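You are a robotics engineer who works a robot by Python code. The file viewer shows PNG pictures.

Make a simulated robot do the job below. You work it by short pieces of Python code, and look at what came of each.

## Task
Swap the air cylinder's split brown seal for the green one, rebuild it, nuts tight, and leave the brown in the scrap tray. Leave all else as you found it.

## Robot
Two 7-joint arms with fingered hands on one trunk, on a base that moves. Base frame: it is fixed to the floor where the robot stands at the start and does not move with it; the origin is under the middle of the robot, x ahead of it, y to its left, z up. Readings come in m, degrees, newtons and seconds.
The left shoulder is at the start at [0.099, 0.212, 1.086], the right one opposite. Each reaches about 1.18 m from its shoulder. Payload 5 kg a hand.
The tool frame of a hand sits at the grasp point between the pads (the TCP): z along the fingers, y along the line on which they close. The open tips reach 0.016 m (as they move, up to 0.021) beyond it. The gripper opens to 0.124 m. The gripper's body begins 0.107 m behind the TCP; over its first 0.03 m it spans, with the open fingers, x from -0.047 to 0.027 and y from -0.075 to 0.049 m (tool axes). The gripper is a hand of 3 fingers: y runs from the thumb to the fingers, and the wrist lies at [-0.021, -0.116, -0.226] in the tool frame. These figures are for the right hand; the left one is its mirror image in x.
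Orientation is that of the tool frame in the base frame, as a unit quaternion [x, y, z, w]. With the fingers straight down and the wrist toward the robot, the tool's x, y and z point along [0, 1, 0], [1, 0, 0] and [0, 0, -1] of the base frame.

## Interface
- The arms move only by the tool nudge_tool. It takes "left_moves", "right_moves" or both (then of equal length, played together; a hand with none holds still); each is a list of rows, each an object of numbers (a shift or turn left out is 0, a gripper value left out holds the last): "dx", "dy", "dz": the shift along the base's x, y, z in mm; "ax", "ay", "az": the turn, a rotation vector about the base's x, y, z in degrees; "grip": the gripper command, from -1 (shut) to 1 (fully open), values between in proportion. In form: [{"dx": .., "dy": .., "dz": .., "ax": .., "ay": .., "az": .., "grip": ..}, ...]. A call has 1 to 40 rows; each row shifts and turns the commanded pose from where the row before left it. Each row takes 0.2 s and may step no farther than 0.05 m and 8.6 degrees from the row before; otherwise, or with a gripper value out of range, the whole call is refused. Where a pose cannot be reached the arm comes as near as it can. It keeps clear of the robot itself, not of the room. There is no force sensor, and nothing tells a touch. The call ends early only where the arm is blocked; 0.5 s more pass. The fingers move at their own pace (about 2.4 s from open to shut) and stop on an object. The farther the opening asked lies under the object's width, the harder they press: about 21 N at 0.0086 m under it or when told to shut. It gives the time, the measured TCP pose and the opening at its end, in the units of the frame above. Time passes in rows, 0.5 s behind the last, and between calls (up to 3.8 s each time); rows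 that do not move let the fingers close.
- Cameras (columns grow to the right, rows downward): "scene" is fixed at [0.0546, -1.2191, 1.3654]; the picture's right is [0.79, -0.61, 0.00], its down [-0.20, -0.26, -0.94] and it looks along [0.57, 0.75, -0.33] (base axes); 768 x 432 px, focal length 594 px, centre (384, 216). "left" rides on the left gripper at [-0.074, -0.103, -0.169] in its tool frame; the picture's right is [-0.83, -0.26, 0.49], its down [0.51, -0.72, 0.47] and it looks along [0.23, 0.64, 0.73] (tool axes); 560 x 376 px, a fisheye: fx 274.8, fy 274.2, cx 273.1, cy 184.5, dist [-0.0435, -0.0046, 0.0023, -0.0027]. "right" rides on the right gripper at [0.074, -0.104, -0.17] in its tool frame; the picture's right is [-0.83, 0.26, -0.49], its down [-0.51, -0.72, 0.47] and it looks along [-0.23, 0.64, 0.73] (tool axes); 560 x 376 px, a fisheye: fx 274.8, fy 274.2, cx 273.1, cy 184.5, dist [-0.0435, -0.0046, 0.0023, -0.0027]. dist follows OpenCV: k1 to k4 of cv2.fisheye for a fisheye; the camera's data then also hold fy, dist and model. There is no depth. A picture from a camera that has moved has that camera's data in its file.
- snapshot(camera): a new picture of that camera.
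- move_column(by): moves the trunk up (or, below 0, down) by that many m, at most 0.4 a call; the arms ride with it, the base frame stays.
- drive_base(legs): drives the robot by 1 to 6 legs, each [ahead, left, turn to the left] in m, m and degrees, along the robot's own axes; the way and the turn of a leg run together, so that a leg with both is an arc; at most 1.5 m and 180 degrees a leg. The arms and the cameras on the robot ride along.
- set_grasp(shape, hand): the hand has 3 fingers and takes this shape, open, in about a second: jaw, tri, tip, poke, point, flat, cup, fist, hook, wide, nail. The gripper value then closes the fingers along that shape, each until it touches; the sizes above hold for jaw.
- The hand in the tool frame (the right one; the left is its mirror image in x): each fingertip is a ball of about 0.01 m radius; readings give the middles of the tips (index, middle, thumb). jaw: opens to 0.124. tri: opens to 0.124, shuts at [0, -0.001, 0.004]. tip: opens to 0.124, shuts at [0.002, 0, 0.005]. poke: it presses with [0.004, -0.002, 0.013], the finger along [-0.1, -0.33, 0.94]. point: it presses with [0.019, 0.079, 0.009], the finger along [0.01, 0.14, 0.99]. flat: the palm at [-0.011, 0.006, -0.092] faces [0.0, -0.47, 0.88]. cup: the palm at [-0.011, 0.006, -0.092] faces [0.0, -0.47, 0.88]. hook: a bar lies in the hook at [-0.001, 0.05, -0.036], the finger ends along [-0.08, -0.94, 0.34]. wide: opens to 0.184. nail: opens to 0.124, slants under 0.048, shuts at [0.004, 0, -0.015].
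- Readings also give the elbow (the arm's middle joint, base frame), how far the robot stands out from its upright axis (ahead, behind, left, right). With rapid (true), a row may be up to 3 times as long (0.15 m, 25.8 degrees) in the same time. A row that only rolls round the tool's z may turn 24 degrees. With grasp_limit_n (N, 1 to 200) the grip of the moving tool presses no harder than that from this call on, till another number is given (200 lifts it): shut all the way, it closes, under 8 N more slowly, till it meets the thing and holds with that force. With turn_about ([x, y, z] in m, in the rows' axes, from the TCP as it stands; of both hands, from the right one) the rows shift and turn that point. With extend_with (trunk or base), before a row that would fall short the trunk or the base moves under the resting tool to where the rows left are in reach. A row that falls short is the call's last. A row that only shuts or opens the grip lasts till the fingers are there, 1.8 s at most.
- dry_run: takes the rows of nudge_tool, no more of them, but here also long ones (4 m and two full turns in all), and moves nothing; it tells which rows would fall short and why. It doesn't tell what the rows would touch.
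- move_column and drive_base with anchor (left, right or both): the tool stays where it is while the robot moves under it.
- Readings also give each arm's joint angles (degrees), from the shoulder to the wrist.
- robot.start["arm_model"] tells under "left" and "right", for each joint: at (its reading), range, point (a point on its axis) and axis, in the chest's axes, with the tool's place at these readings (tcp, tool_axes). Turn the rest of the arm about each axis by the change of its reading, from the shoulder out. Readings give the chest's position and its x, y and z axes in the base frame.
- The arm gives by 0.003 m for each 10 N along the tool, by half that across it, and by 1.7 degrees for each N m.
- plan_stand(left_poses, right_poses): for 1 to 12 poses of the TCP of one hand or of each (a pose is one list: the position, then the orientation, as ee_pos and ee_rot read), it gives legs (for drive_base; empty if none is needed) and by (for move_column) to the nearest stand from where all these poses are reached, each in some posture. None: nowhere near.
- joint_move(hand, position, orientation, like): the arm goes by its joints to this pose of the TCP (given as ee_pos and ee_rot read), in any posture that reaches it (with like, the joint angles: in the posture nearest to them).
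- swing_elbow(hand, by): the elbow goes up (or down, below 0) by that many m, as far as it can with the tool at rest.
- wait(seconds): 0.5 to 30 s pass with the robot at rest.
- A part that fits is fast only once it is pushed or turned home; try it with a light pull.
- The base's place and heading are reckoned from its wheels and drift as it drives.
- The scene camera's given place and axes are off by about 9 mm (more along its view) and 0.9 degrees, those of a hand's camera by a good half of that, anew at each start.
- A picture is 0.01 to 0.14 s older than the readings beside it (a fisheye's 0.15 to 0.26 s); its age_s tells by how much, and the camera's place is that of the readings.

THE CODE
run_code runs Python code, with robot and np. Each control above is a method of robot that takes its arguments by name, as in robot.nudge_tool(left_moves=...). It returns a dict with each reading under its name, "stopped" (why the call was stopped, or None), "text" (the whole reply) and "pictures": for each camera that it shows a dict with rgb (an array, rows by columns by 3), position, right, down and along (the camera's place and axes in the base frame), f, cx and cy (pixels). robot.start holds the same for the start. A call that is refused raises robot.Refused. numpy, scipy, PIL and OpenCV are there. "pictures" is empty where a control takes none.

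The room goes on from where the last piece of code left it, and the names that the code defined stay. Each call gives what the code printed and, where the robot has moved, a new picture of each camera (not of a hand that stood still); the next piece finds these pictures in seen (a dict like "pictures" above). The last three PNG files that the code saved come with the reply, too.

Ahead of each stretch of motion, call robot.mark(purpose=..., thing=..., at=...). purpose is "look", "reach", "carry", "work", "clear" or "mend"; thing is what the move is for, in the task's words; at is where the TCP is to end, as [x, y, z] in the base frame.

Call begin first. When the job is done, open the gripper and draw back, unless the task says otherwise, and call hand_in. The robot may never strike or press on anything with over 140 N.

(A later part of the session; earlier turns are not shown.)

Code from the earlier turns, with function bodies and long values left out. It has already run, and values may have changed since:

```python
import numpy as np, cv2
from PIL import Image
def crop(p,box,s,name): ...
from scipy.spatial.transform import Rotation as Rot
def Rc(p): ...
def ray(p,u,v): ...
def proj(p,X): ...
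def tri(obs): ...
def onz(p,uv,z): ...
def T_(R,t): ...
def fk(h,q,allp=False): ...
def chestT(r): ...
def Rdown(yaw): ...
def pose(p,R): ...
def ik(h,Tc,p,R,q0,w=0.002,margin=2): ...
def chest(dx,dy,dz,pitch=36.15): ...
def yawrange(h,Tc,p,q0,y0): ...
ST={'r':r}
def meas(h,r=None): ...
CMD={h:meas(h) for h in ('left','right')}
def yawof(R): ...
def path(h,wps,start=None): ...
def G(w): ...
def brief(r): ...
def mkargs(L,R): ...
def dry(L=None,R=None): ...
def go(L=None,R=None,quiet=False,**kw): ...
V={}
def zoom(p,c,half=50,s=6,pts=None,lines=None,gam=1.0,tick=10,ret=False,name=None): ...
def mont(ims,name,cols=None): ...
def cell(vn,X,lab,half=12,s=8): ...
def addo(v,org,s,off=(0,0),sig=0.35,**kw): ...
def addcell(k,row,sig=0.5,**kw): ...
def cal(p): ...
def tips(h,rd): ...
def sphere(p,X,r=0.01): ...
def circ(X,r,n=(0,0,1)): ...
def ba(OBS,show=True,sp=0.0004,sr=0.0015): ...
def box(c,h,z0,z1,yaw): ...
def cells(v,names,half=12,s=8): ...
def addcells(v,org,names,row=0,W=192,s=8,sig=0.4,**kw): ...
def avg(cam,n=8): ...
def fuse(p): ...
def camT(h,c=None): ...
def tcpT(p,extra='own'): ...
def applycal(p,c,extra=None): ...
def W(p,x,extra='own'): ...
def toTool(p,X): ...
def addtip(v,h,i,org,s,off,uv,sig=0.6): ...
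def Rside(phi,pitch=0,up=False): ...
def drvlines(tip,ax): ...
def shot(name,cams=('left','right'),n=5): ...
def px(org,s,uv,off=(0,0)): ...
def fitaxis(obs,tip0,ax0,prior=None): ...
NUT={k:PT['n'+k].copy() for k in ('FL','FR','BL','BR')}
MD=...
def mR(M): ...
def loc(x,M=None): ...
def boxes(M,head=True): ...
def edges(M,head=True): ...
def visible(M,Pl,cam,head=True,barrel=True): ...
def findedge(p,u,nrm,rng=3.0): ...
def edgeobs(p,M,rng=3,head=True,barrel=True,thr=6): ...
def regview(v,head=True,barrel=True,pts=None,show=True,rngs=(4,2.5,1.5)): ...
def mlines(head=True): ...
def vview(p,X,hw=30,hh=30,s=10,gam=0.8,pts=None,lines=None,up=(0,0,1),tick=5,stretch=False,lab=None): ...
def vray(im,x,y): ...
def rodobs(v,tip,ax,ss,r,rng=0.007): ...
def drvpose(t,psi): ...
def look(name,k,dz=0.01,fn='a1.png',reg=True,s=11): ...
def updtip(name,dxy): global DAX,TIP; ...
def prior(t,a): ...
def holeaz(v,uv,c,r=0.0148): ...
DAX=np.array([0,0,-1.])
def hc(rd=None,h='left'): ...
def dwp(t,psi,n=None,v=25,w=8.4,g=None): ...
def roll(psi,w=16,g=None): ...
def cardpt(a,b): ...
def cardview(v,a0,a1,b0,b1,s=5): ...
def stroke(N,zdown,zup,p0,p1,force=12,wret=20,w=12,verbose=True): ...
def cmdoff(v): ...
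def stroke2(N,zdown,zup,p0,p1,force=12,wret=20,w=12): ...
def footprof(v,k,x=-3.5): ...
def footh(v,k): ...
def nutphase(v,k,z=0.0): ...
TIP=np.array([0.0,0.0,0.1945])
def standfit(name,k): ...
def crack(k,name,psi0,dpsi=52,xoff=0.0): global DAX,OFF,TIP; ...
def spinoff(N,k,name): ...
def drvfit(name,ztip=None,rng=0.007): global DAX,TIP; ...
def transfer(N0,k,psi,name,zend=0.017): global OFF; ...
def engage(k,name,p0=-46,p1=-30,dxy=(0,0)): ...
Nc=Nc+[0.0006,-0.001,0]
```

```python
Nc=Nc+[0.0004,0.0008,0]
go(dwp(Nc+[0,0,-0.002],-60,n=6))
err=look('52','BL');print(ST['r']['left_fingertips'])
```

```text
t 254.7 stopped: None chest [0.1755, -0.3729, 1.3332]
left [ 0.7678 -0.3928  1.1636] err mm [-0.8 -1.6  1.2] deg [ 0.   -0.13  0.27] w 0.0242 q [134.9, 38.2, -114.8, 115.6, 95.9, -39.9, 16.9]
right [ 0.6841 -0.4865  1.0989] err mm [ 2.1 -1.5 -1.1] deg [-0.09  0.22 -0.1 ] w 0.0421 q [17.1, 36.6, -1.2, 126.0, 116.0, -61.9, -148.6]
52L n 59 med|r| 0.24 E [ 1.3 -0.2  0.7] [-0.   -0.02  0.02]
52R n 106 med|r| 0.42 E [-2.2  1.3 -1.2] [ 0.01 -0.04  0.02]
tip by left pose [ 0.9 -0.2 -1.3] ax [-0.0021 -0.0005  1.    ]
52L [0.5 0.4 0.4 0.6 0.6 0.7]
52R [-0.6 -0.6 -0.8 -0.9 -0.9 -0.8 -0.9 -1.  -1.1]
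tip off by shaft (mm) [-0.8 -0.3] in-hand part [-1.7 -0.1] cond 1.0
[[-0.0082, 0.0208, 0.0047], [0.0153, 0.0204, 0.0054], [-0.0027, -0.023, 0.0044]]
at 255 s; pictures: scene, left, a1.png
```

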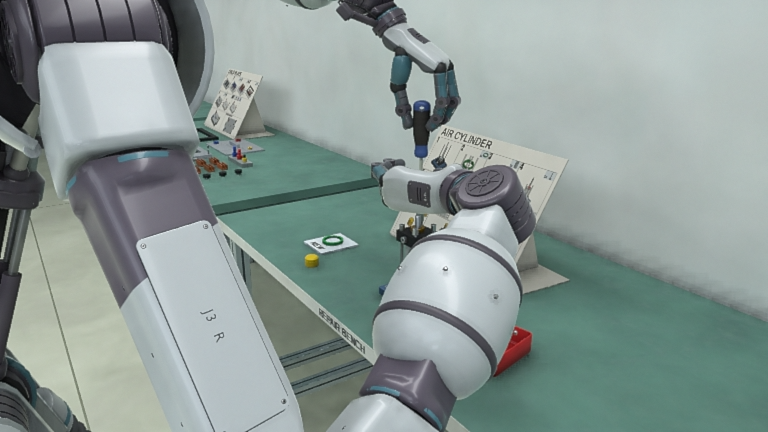

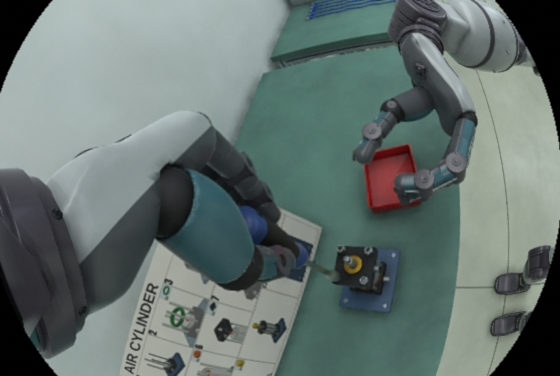

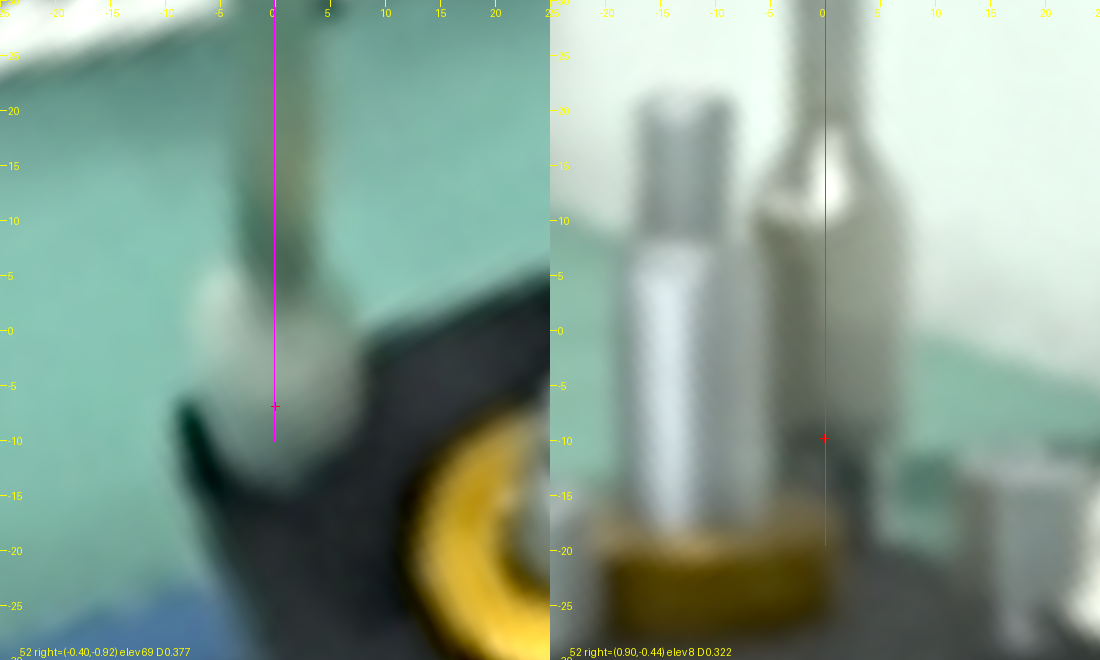

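```python
go(dwp(Nc+[0,0,-0.003],-54,n=1)+dwp(Nc+[0,0,-0.007],-50,n=3))
err=look('53','BL');print(ST['r']['left_fingertips'])
```

```text
t 256.2 stopped: None chest [0.1759, -0.373, 1.3344]
left [ 0.7688 -0.3934  1.156 ] err mm [ 0.  -1.8 -1.4] deg [-0.11 -0.14 -0.12] w 0.0232 q [137.2, 36.9, -118.0, 118.1, 85.9, -39.7, 35.1]
right [ 0.6841 -0.4863  1.0989] err mm [ 2.1 -1.3 -1.1] deg [-0.09  0.22 -0.1 ] w 0.0421 q [17.0, 36.5, -1.2, 125.9, 116.0, -61.9, -148.7]
53L n 61 med|r| 0.29 E [-0.  -1.2  1.1] [ 0.01  0.07 -0.01]
53R n 107 med|r| 0.45 E [-1.5  1.3 -1. ] [ 0.01 -0.05  0.  ]
tip by left pose [-0.9 -1.  -8.2] ax [-0.001   0.0025  1.    ]
53L [-1.4 -1.7 -1.9 -1.9 -1.9 -1.8]
53R [0.7 0.8 0.8 0.9 1.  1.1 1.2 1.3 1.3]
tip off by shaft (mm) [2.1 0.9] in-hand part [3.  1.9] cond 0.98
[[-0.0087, 0.0189, 0.0039], [0.0146, 0.0231, 0.0052], [0.0011, -0.0217, 0.0026]]
at 256 s; pictures: scene, left, a1.png
```

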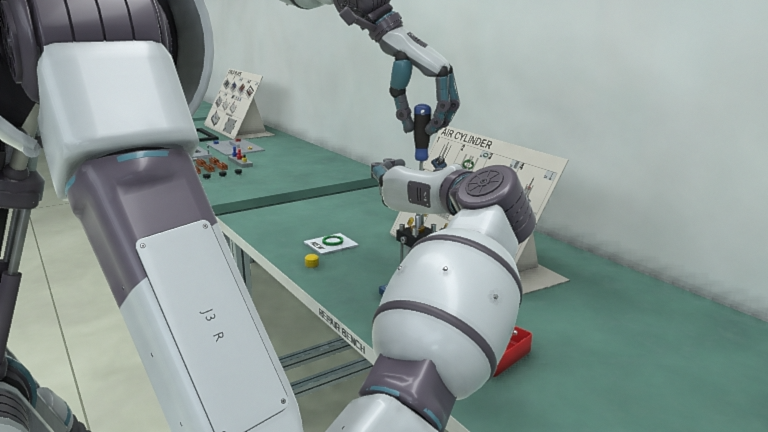

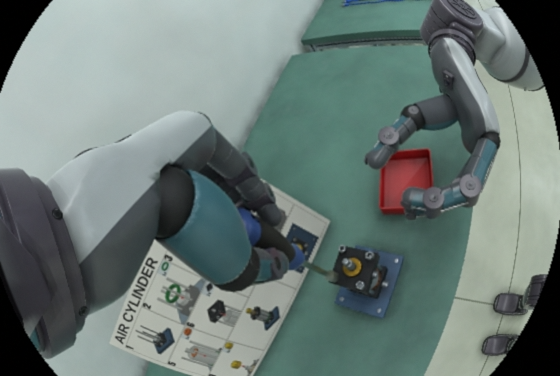

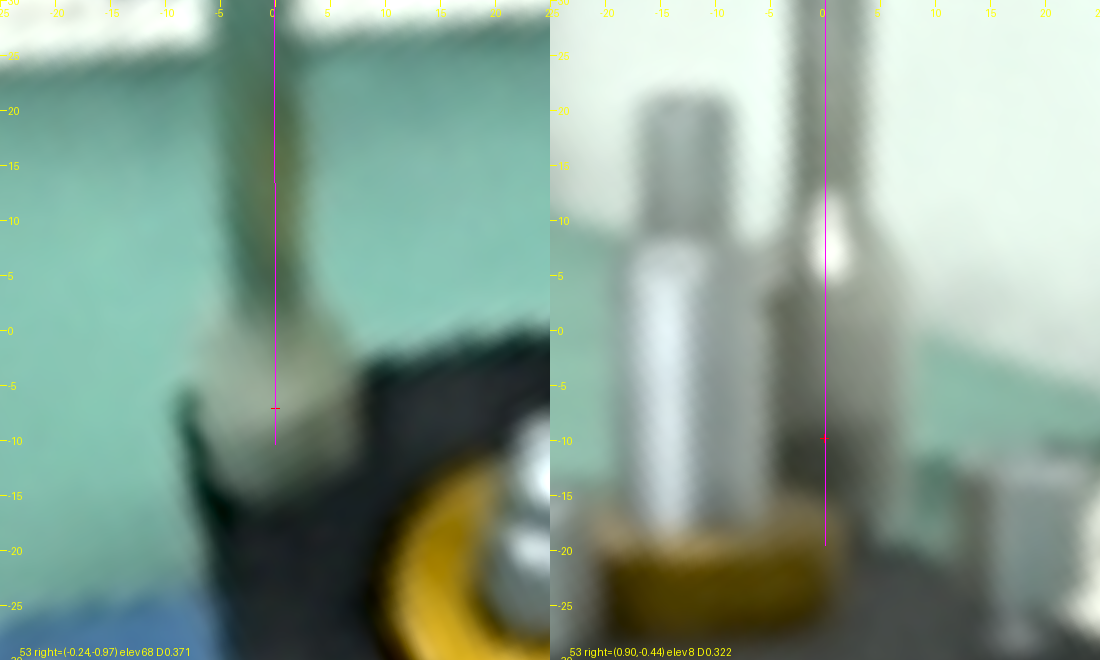

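```python
go(dwp(Nc+[0,0,-0.008],-50,n=1)+[dict(n=1,g=G(0.046))],quiet=True)
shot('54',('left','scene'));regview('54L')
im1=vview('54S',np.r_[NUT['BL'][:2],1.175],25,25,9,lab='54S')
N=crack('BL','54',-50)
shot('55',('left','scene'))
mont([im1,vview('55S',np.r_[NUT['BL'][:2],1.175],25,25,9,lab='55S'),zoom(V['54L'],(265,235),(38,38),6,gam=0.7),zoom(V['55L'],(265,235),(38,38),6,gam=0.7)],'a1.png')
```

```text
54L n 62 med|r| 0.28 E [ 0.2 -0.6  0.8] [ 0.05  0.05 -0.01]
OFF [-0.     -0.0012  0.    ]
closed [[-0.0087, 0.0224, 0.0055], [0.0154, 0.0194, 0.0052], [0.0005, -0.025, 0.0037]] (array([ 0.7, -0.4]), np.float64(24.6))
t 262.4 stopped: None chest [0.174, -0.3717, 1.3356]
left [ 0.7718 -0.3918  1.1551] err mm [-0.1 -1.6  0.1] deg [-0.24  0.08  0.11] w 0.0238 q [139.5, 27.1, -118.5, 121.8, 69.4, -67.9, 101.8]
right [ 0.684  -0.4862  1.0987] err mm [ 2.  -1.2 -1.3] deg [-0.09  0.22 -0.1 ] w 0.0421 q [16.7, 36.6, -1.5, 125.6, 116.1, -61.8, -149.2]
turned [[-0.0081, 0.0226, 0.005], [0.016, 0.016, 0.0041], [-0.0051, -0.0224, 0.0043]] (array([-1.2,  0.5]), np.float64(23.2))
at 262 s; pictures: scene, left, a1.png
```

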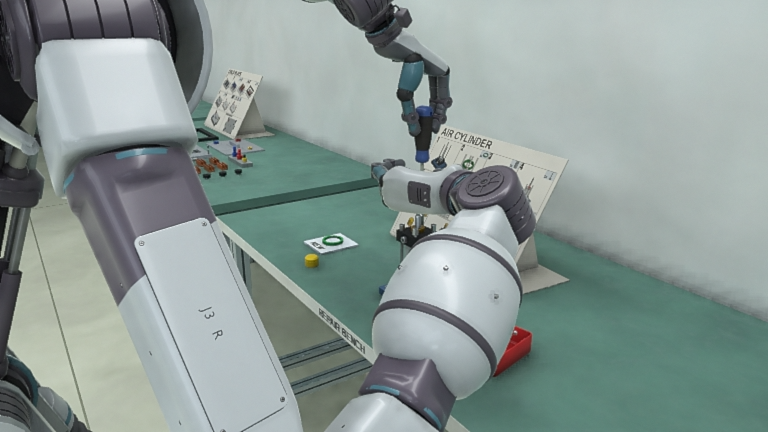

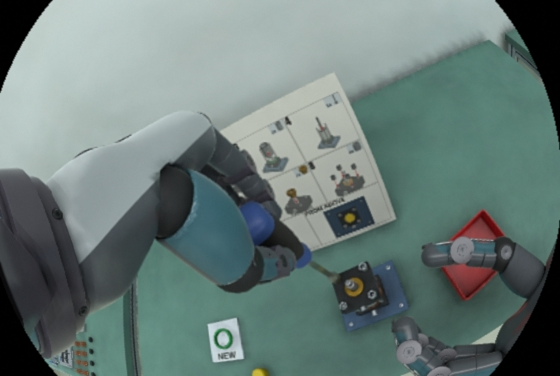

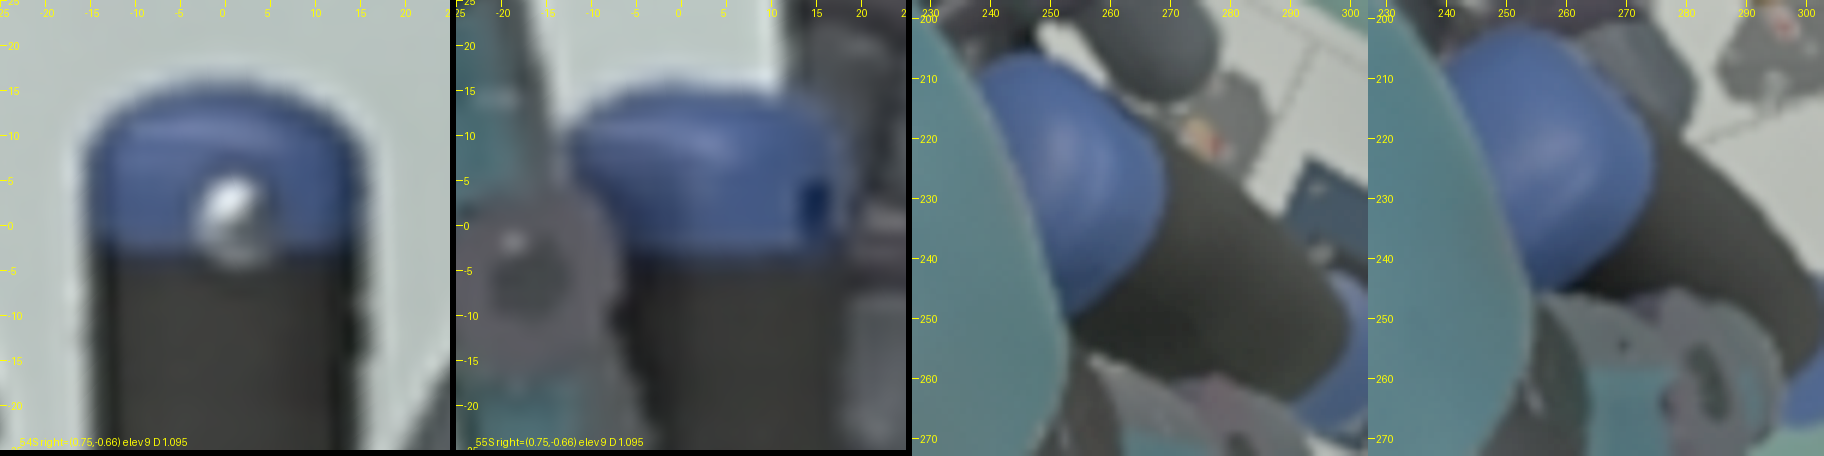

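```python
OFF=np.array([0.0002,-0.0013,-0.0003])
spinoff(N,'BL','56')
if ST['r']['left_grip_width']>0.014 and not ST['r']['stopped']:
    Image.open('a1.png').save('a2.png')
    N=transfer(N,'FL',-42,'57',zend=0.014)
    shot('57',('scene',))
    tipn=W(V['57L'],TIP);axn=W(V['57L'],TIP+DAX)-tipn
    vview('57S',tipn+axn*0.213,25,25,9,lab='57S').save('a3.png')
```

```text
grip 0.0249 (array([ 2.7, -0.6]), np.float64(23.5))
  end 0.0216 (array([ 3.7, -1. ]), np.float64(23.4)) [0.0006, -0.0242, 0.0043]
grip 0.0259 (array([ 2.4, -1.3]), np.float64(25.0))
  end 0.0245 (array([ 0.4, -0.6]), np.float64(24.3)) [-0.0013, -0.0248, 0.0033]
grip 0.0257 (array([-1.7,  0.4]), np.float64(24.7))
  end 0.0249 (array([0.4, 1. ]), np.float64(23.5)) [-0.0006, -0.0225, 0.0033]
grip 0.0255 (array([3.4, 1. ]), np.float64(24.1))
  end 0.0243 (array([1.3, 1.6]), np.float64(23.6)) [-0.0002, -0.0219, 0.0027]
grip 0.0251 (array([ 1.6, -2.6]), np.float64(25.3))
  end 0.0235 (array([ 4.1, -1.5]), np.float64(24.0)) [-0.0001, -0.0251, 0.0039]
56L n 52 med|r| 0.28 E [1.7 0.6 0.9] [-0.02 -0.2   0.02]
56R n 104 med|r| 0.46 E [-1.   1.2 -1.1] [-0.01 -0.08 -0.01]
foot [0.4, 0.9, 2.2, 2.4]
57L n 72 med|r| 0.33 E [ 2.2 -0.1  1.3] [ 0.07 -0.11 -0.01]
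57R n 101 med|r| 0.46 E [0.1 1.2 0.6] [ 0.01 -0.15 -0.04]
57L [ 4.   3.9  4.3 -4.4 -4.6 -3.8]
57R [ 0.2 -0.1 -0.2 -0.1 -0.2 -0.5 -0.5 -0.4 -0.7]
tip [ 0.7324 -0.3864  0.978 ] ax [-0.0014  0.0185  0.9998] TIP [ 0.001  -0.0001  0.194 ] DAX [ 0.0134 -0.0141 -0.9998] grip [ 0.0036 -0.0028  0.    ]
off [2.4084 2.0643 7.191 ] [ 0.002  -0.0002  0.0027]
at 331 s; pictures: scene, left, a2.png, a1.png, a3.png
```

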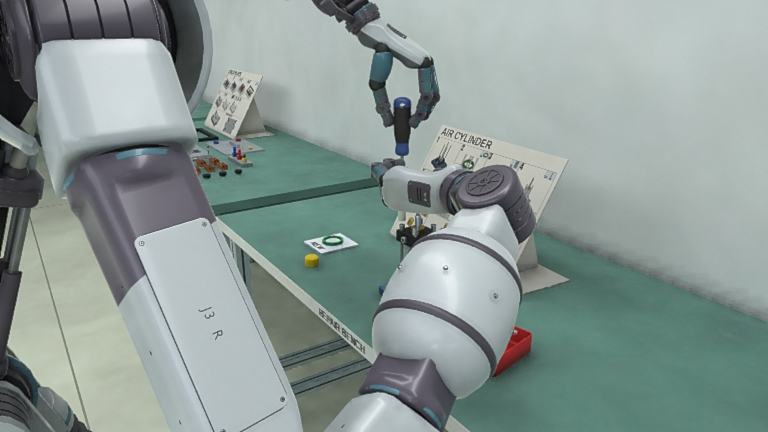

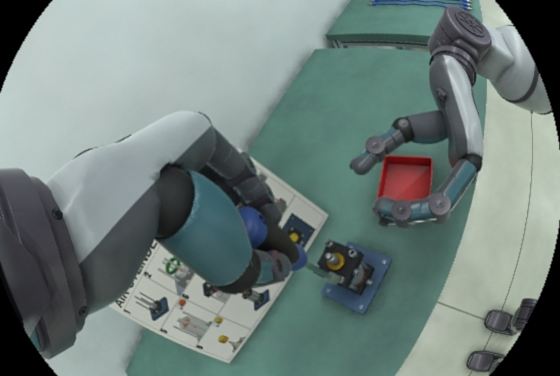

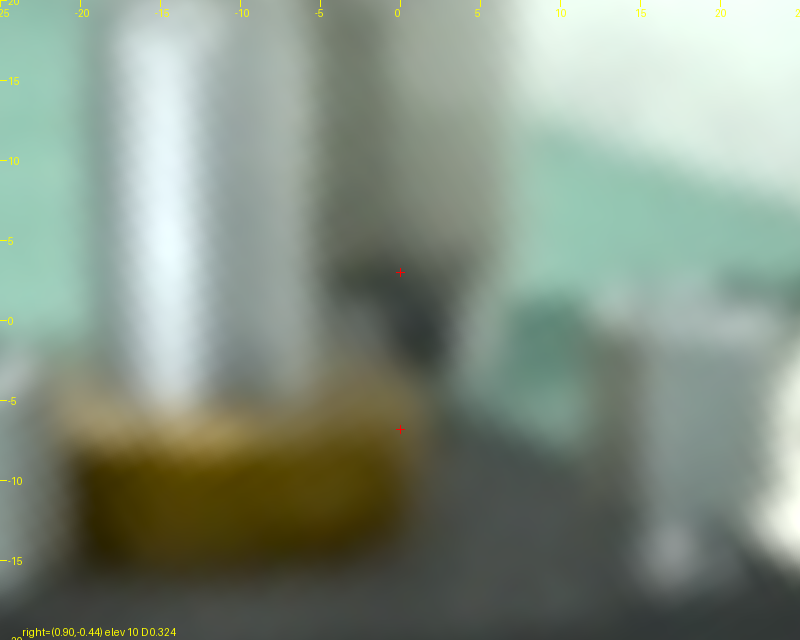

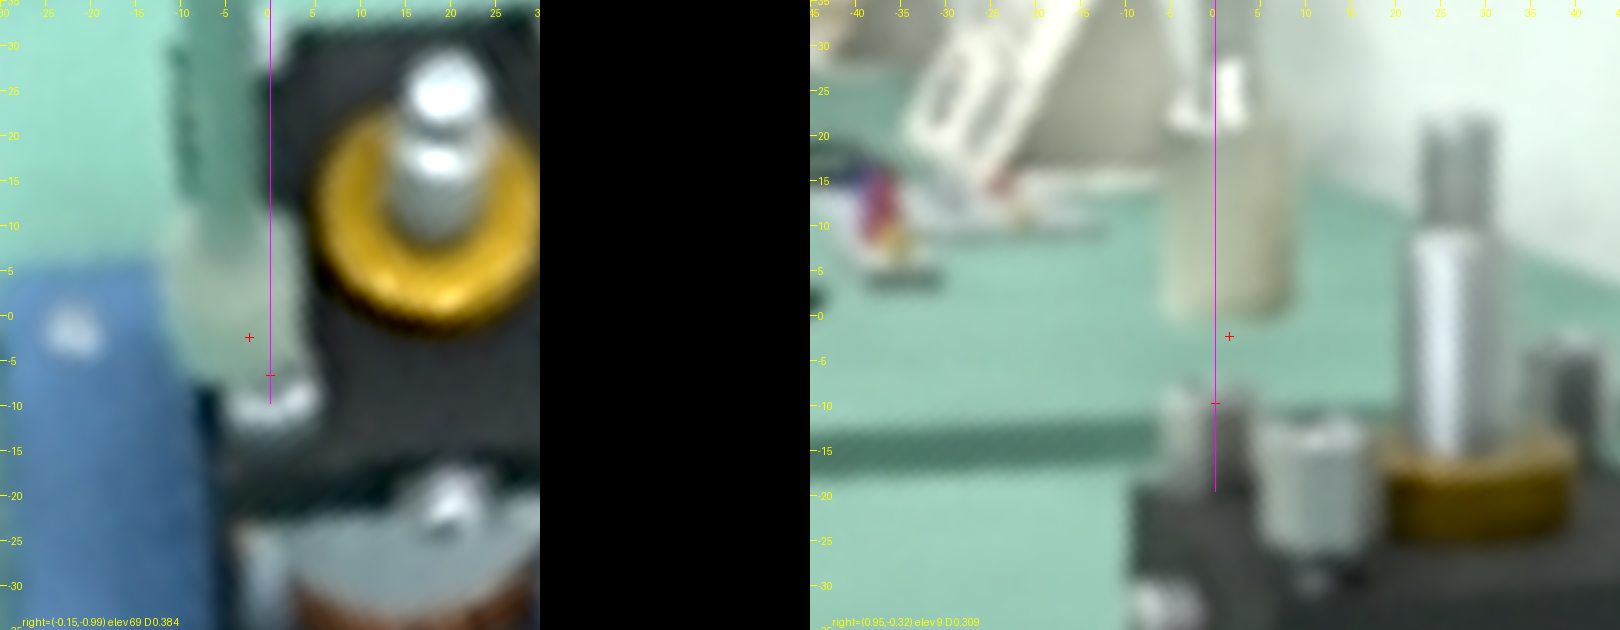

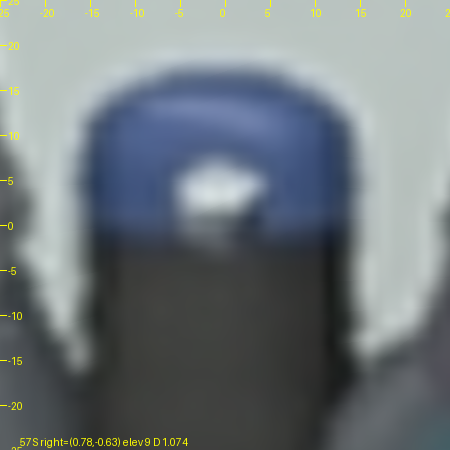

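```python
updtip('57',[0.0003,0.0013]);TIP[2]=0.1915
g=np.array([0.0041,-0.0015,0.0]);DAX=(g-TIP)/np.linalg.norm(g-TIP)
OFF[2]=0.0015
Nc=NUT['FL'].copy()
go(dwp(Nc+[0,0,0.0025],-39,n=2)+[dict(n=2)],quiet=True)
err=look('58','FL')
```

```text
TIP [ 0.0022 -0.0007  0.194 ] DAX [ 0.0074 -0.0107 -0.9999]
58L n 79 med|r| 0.2 E [ 0.4 -0.1  0.2] [ 0.04 -0.   -0.03]
58R n 106 med|r| 0.41 E [-0.8  0.5 -0.9] [-0.05 -0.06 -0.01]
tip by left pose [-1.6 -2.1  2.2] ax [0.0018 0.0024 1.    ]
numpy/_core/fromnumeric.py:3860: RuntimeWarning: Mean of empty slice.
  return _methods._mean(a, axis=axis, dtype=dtype,
numpy/_core/_methods.py:144: RuntimeWarning: invalid value encountered in scalar divide
  ret = ret.dtype.type(ret / rcount)
58L [ 7.9  7.9  7.9 -0.1 -0.2 -0.5]
58R [-0.8 -7.8 -0.9 -0.8 -1.  -0.9 -1.1 -1.1 -1.1]
tip off by shaft (mm) [nan nan] in-hand part [nan nan] cond 0.96
at 332 s; pictures: scene, left, a1.png
```

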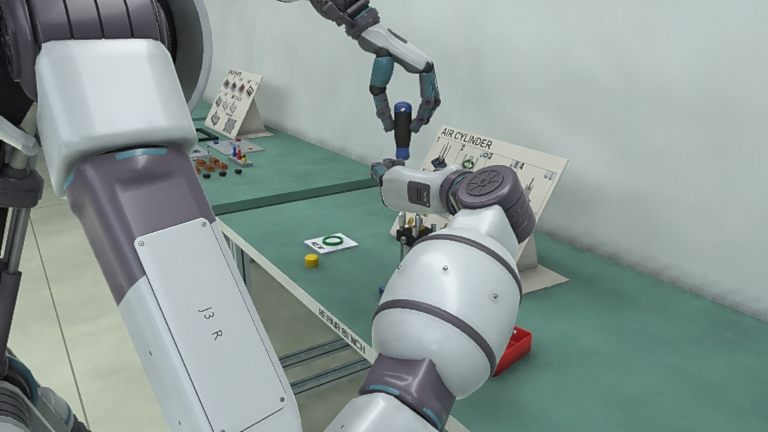

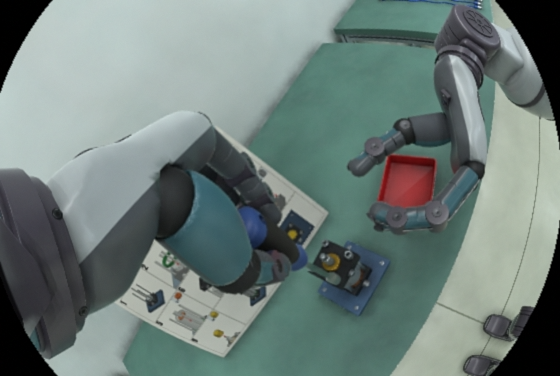

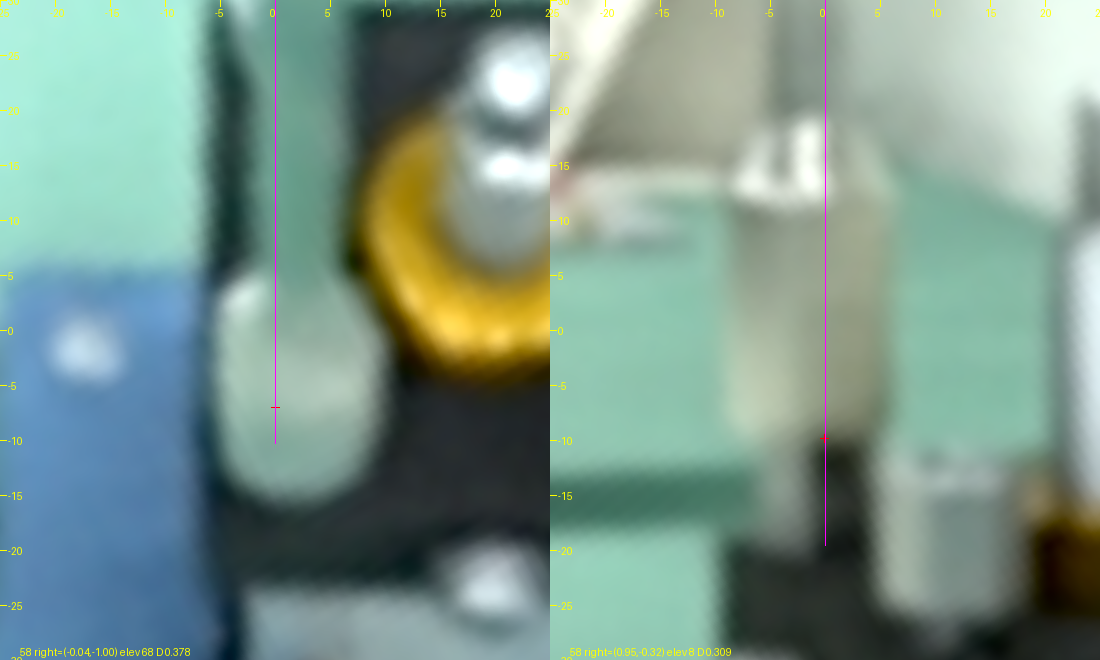

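```python
Nc=Nc+[0.0016,0.002,0.002]
go(dwp(Nc+[0,0,0.003],-39,n=1)+[dict(n=2)],quiet=True)
import warnings;warnings.filterwarnings('ignore')
def look2(name,k,dz=0.01,s=11,fn='a1.png'):
    shot(name);regview(name+'L',show=False);regview(name+'R',show=False)
    X=NUT[k];vl=[np.array([X+[0,0,z] for z in (-0.01,0.1)])]
    mont([vview(name+'L',X+[0,0,dz+0.01],25,30,s,lines=vl,pts=[X],stretch=True,lab=name),vview(name+'R',X+[0,0,dz],25,30,s,lines=vl,pts=[X],stretch=True,lab=name)],fn)
    print('tip by left pose',np.round((W(V[name+'L'],TIP)-X)*1000,1),'z err',round((ST['r']['left_ee_pos'][2]-CMD['left'][0][2])*1000,1),hc(),ST['r']['left_fingertips'][2])
look2('59','FL')
```

```text
tip by left pose [-1.6  0.3  4.1] z err 1.2 (array([ 4.1, -1.5]), np.float64(24.0)) [-0.0001, -0.0251, 0.0039]
at 332 s; pictures: scene, a1.png
```

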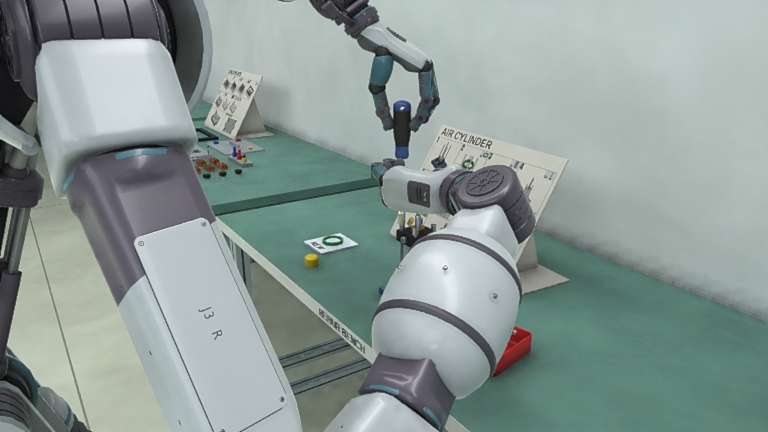

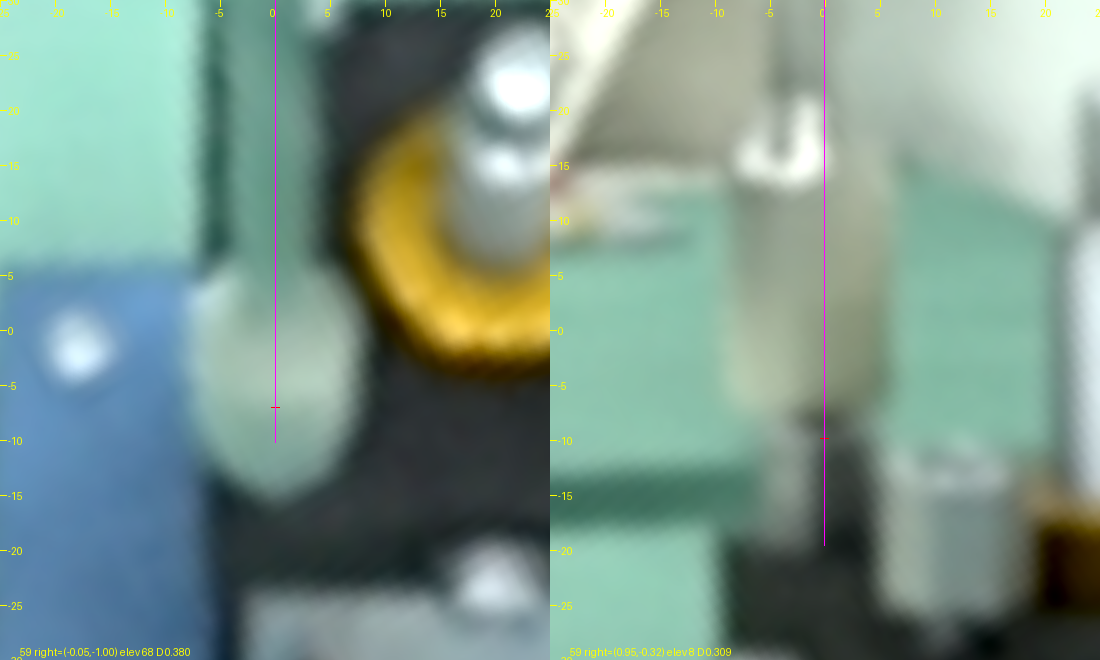

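```python
Nc=Nc+[0.001,0,0]
robot.mark(purpose="work",thing="nut",at=list(drvpose(Nc,-38)[0]))
go(dwp(Nc+[0,0,0.0028],-39,n=1)+[dict(n=1)]+dwp(Nc+[0,0,-0.0025],-38,n=3),quiet=True)
look2('60','FL')
```

```text
tip by left pose [-0.2 -0.4 -0.7] z err 1.1 (array([ 3.2, -0.8]), np.float64(23.8)) [0.0003, -0.0244, 0.0027]
at 334 s; pictures: scene, left, a1.png
```

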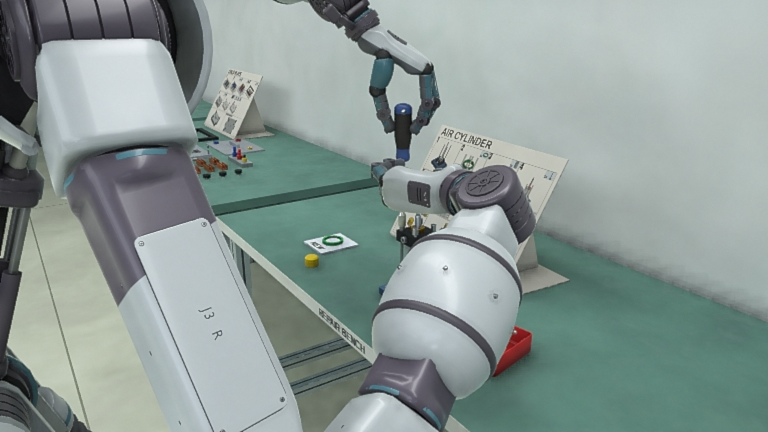

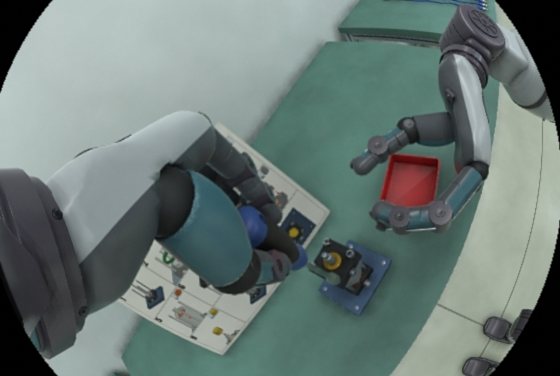

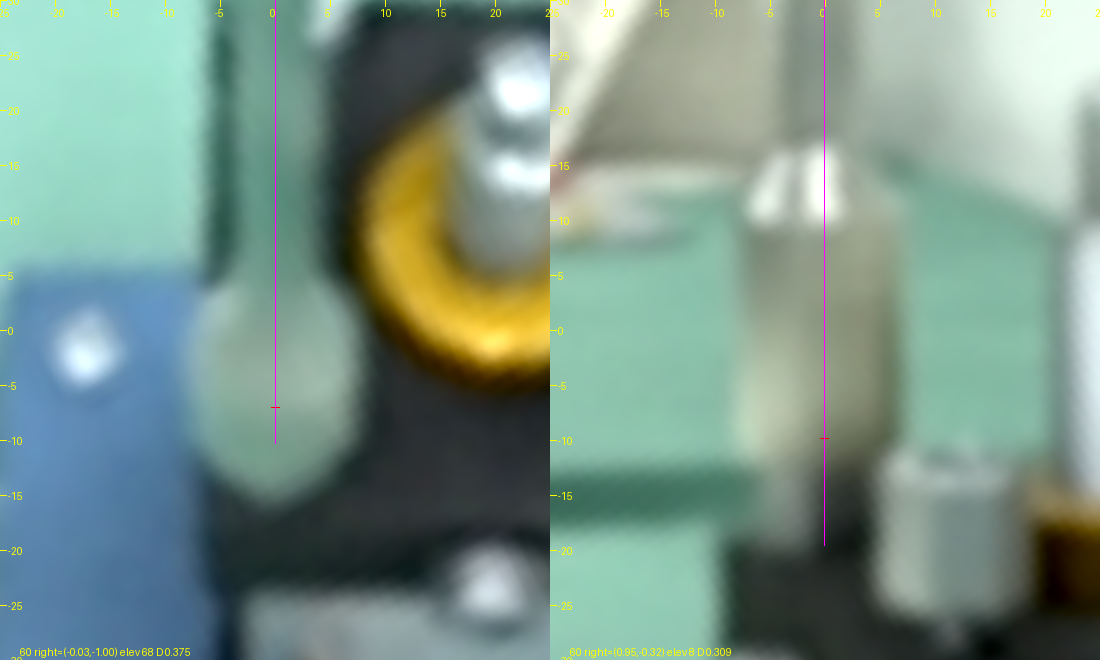

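```python
go(dwp(Nc+[0,0,-0.009],-38,n=3),quiet=True)
ze=(ST['r']['left_ee_pos'][2]-CMD['left'][0][2])*1000;print('z err',ze)
if ze<2.8:
    go([dict(n=1,g=G(0.046))],quiet=True)
    shot('61',('left','scene'));regview('61L')
    im1=vview('61S',np.r_[NUT['FL'][:2],1.175],25,25,9,lab='61S')
    N=crack('FL','61',-38)
    shot('62',('left','scene'))
    mont([im1,vview('62S',np.r_[NUT['FL'][:2],1.175],25,25,9,lab='62S')],'a1.png')
else: look2('61','FL')
```

```text
z err 0.7637269283058412
61L n 89 med|r| 0.34 E [ 0.6 -0.8 -0.1] [-0.01  0.01 -0.03]
OFF [-0.0004 -0.0015  0.    ]
closed [[-0.0085, 0.0209, 0.0054], [0.0149, 0.0168, 0.0039], [0.0, -0.0263, 0.0034]] (array([-0.5, -2. ]), np.float64(24.3))
t 341.6 stopped: None chest [0.1741, -0.3726, 1.3367]
left [ 0.73   -0.3874  1.1565] err mm [-0.4 -0.4  1.5] deg [ 0.   -0.    0.13] w 0.0201 q [140.3, 24.6, -116.9, 125.9, 72.7, -77.5, 116.4]
right [ 0.6833 -0.4852  1.0984] err mm [ 1.3 -0.2 -1.6] deg [-0.09  0.22 -0.1 ] w 0.0421 q [16.6, 36.5, -1.4, 125.6, 116.0, -61.9, -149.2]
turned [[-0.0072, 0.0227, 0.0048], [0.0159, 0.0118, 0.0028], [-0.0048, -0.0228, 0.0025]] (array([-3.8,  0.1]), np.float64(22.9))
at 342 s; pictures: scene, left, a1.png
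```

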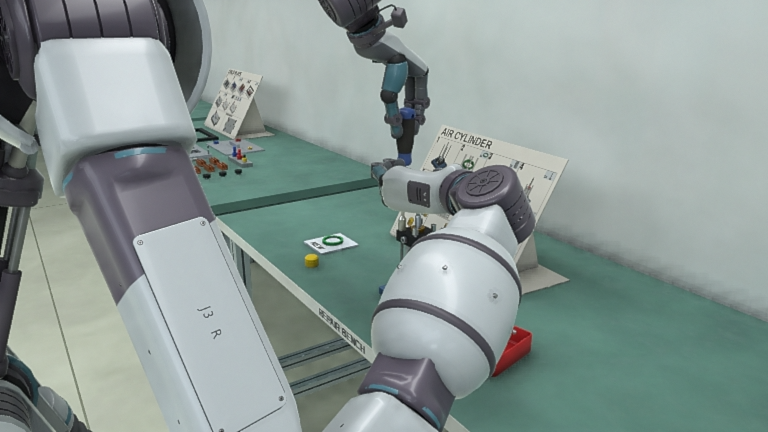

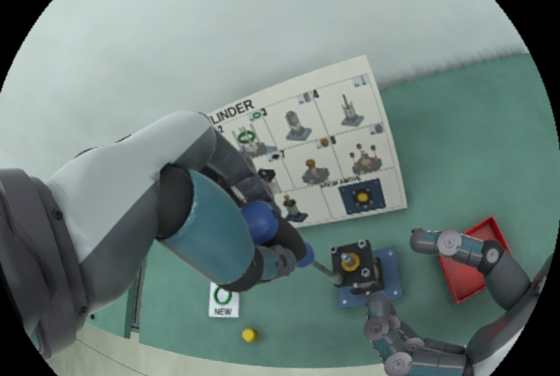

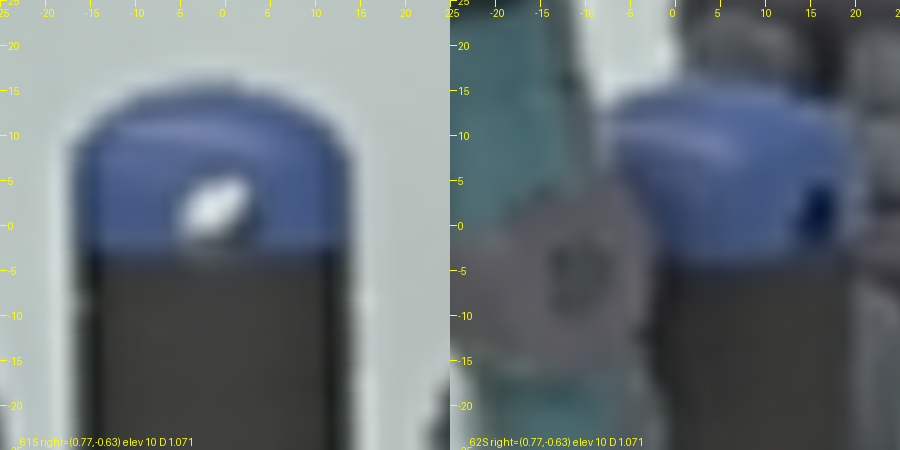

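```python
OFF=np.array([0.0002,-0.0013,-0.0003])
spinoff(N,'FL','63')
if ST['r']['left_grip_width']>0.014 and not ST['r']['stopped']:
    robot.mark(purpose="clear",thing="nut",at=list(CMD['left'][0]+[0,0,0.016]))
    go(dwp(N+[0,0,0.024],70,n=3))
    shot('64',n=8);regview('64L');regview('64R')
    C0=np.array([MD['cx'],MD['cy'],0.97])
    mont([vview('64R',C0,50,35,9,stretch=True),vview('64L',C0,45,35,9,stretch=True)],'a2.png')
```

```text
grip 0.0237 (array([ 3. , -0.3]), np.float64(24.3))
  end 0.0238 (array([ 2. , -0.5]), np.float64(24.0)) [-0.0003, -0.0244, 0.0031]
grip 0.0266 (array([-0.6, -1.9]), np.float64(26.1))
  end 0.0231 (array([ 0.7, -1.6]), np.float64(24.1)) [-0.0003, -0.0257, 0.0025]
grip 0.0225 (array([-2.8, -2.8]), np.float64(25.2))
  end 0.0231 (array([ 0.4, -1.6]), np.float64(23.1)) [-0.0001, -0.0247, 0.0028]
grip 0.0221 (array([ 1.8, -0.9]), np.float64(23.8))
  end 0.0226 (array([ 1.8, -1.2]), np.float64(24.1)) [-0.0008, -0.0251, 0.0028]
grip 0.0243 (array([ 0.7, -2.8]), np.float64(25.2))
  end 0.0244 (array([ 1.1, -1.6]), np.float64(24.2)) [0.0004, -0.0258, 0.0037]
63L n 57 med|r| 0.32 E [ 2.4 -0.5  0. ] [-0.08 -0.2  -0.01]
63R n 103 med|r| 0.39 E [-0.9  0.6 -1.1] [-0.01 -0.04 -0.03]
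foot [2.1, 2.5, 2.8, 2.1]
t 407.8 stopped: None chest [0.1723, -0.3721, 1.3376]
left [ 0.7289 -0.3882  1.1794] err mm [-0.9 -1.   0.1] deg [-0.13 -0.09  0.08] w 0.023 q [142.1, 11.8, -118.1, 110.7, 103.2, -96.0, 156.2]
right [ 0.6833 -0.4852  1.0985] err mm [ 1.3 -0.2 -1.5] deg [-0.14  0.12  0.  ] w 0.0421 q [16.4, 36.5, -1.6, 125.3, 116.1, -61.9, -149.4]
64L n 57 med|r| 0.33 E [ 1.5 -0.3 -0. ] [-0.07 -0.08 -0.03]
64R n 102 med|r| 0.42 E [-1.4  0.9 -1.2] [ 0.   -0.02 -0.02]
at 408 s; pictures: scene, left, a1.png, a2.png
```

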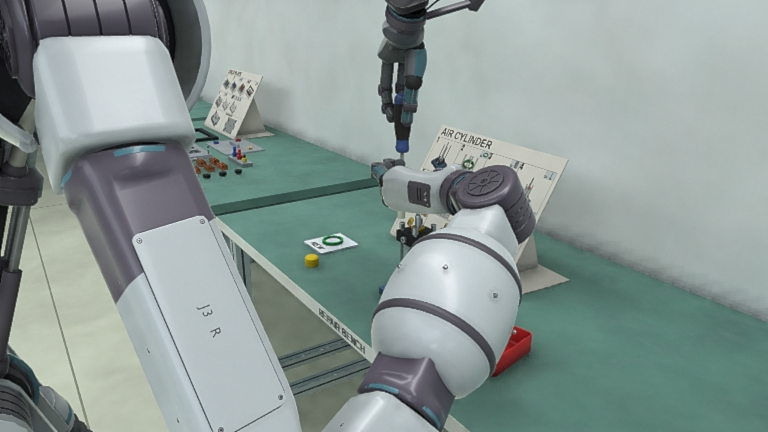

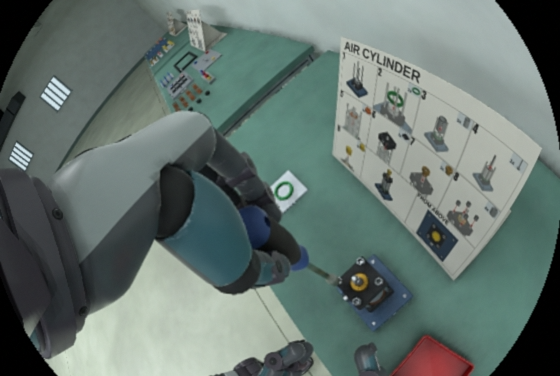

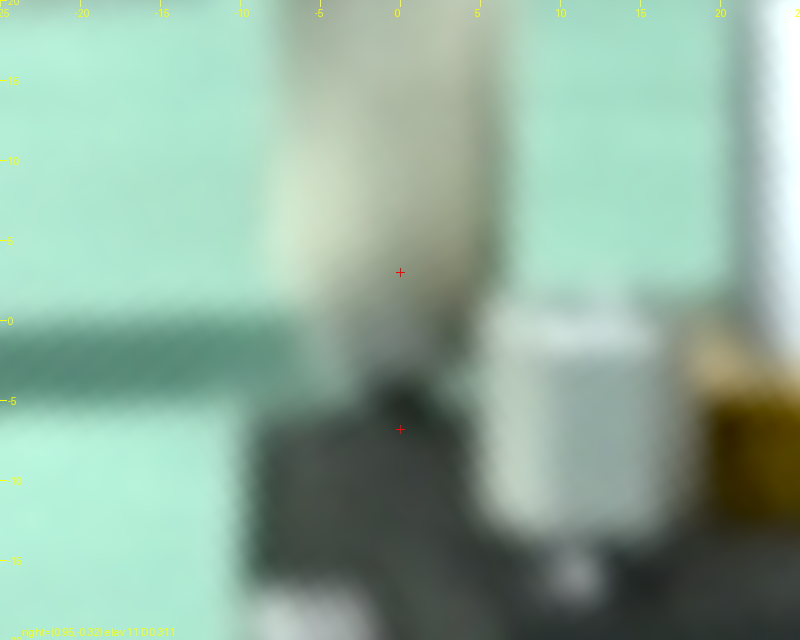

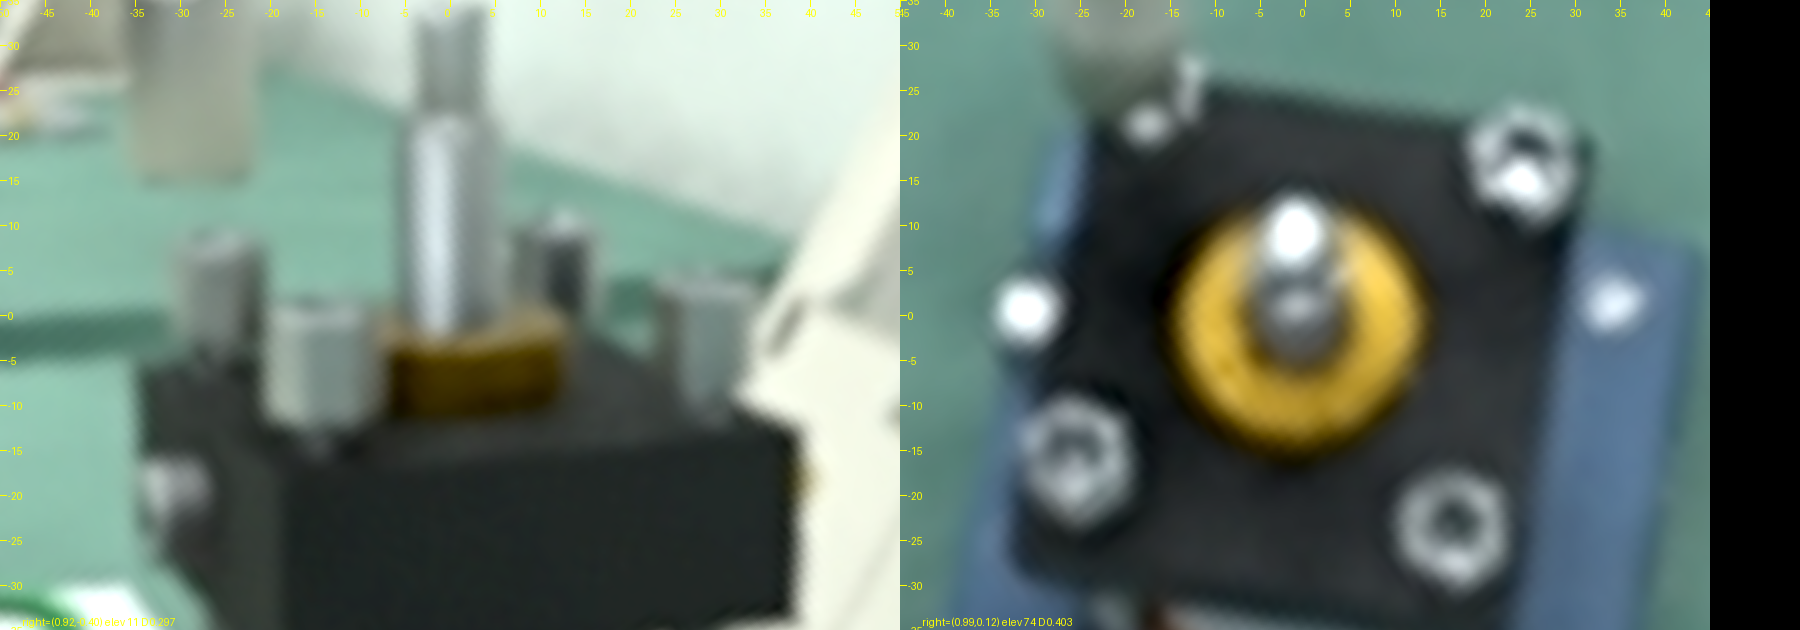

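```python
RLO=Rot.from_euler('y',-60,degrees=True)*Rdown(0);PLO=np.array([0.755,-0.205,1.025])
R0_=CMD['left'][1];Rm=Rot.from_rotvec((RLO*R0_.inv()).as_rotvec()*0.45)*R0_
Lw=[dict(d=[-0.005,0.02,0.02],n=2),dict(p=[0.72,-0.24,1.15],R=Rm,n=6),dict(p=PLO,R=RLO,n=7),dict(n=5)]
Rw=[dict(n=8),dict(p=[0.745,-0.44,1.06],R=Rdown(131),n=12)]
t=dry(Lw,Rw)
if 'short' not in t:
    robot.mark(purpose="reach",thing="nut",at=[0.745,-0.44,1.06])
    go(Lw,Rw)
    r=robot.set_grasp(shape='tip',hand='right');ST['r']=r;print(r['right_fingertips'],r['right_grip_width'],r['left_fingertips'])
    shot('65');regview('65L');regview('65R')
```

```text
20 rows: every row is in reach
left fingertips at the last pose, as now bent (base frame): [[0.77, -0.215, 1.041], [0.768, -0.191, 1.039], [0.745, -0.205, 1.001]]
right fingertips at the last pose, as now bent (base frame): [[0.718, -0.423, 1.054], [0.737, -0.408, 1.054], [0.767, -0.466, 1.055]]
t 413.0 stopped: None chest [0.1727, -0.3731, 1.3363]
left [ 0.7557 -0.2034  1.0261] err mm [0.7 1.6 1.1] deg [ 0.    0.27 -0.  ] w 0.0228 q [111.8, 42.5, -146.8, 134.2, -37.3, -105.6, 127.9]
right [ 0.7464 -0.4424  1.0579] err mm [ 1.4 -2.4 -2.1] deg [-0.17 -0.19  0.47] w 0.0421 q [75.0, 32.4, -50.5, 99.1, 101.8, -102.0, -67.9]
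[[0.0008, 0.0711, 0.0024], [-0.0126, -0.005, -0.0528], [-0.0003, -0.0708, 0.0031]] 0.1189 [[-0.0089, 0.0205, 0.0045], [0.0152, 0.0174, 0.0049], [0.0014, -0.025, 0.0031]]
65L n 69 med|r| 0.17 E [-0.4 -0.1  1.4] [-0.01  0.02 -0.04]
65R n 0 med|r| nan E [0. 0. 0.] [0. 0. 0.]
at 414 s; pictures: scene, right, left
```

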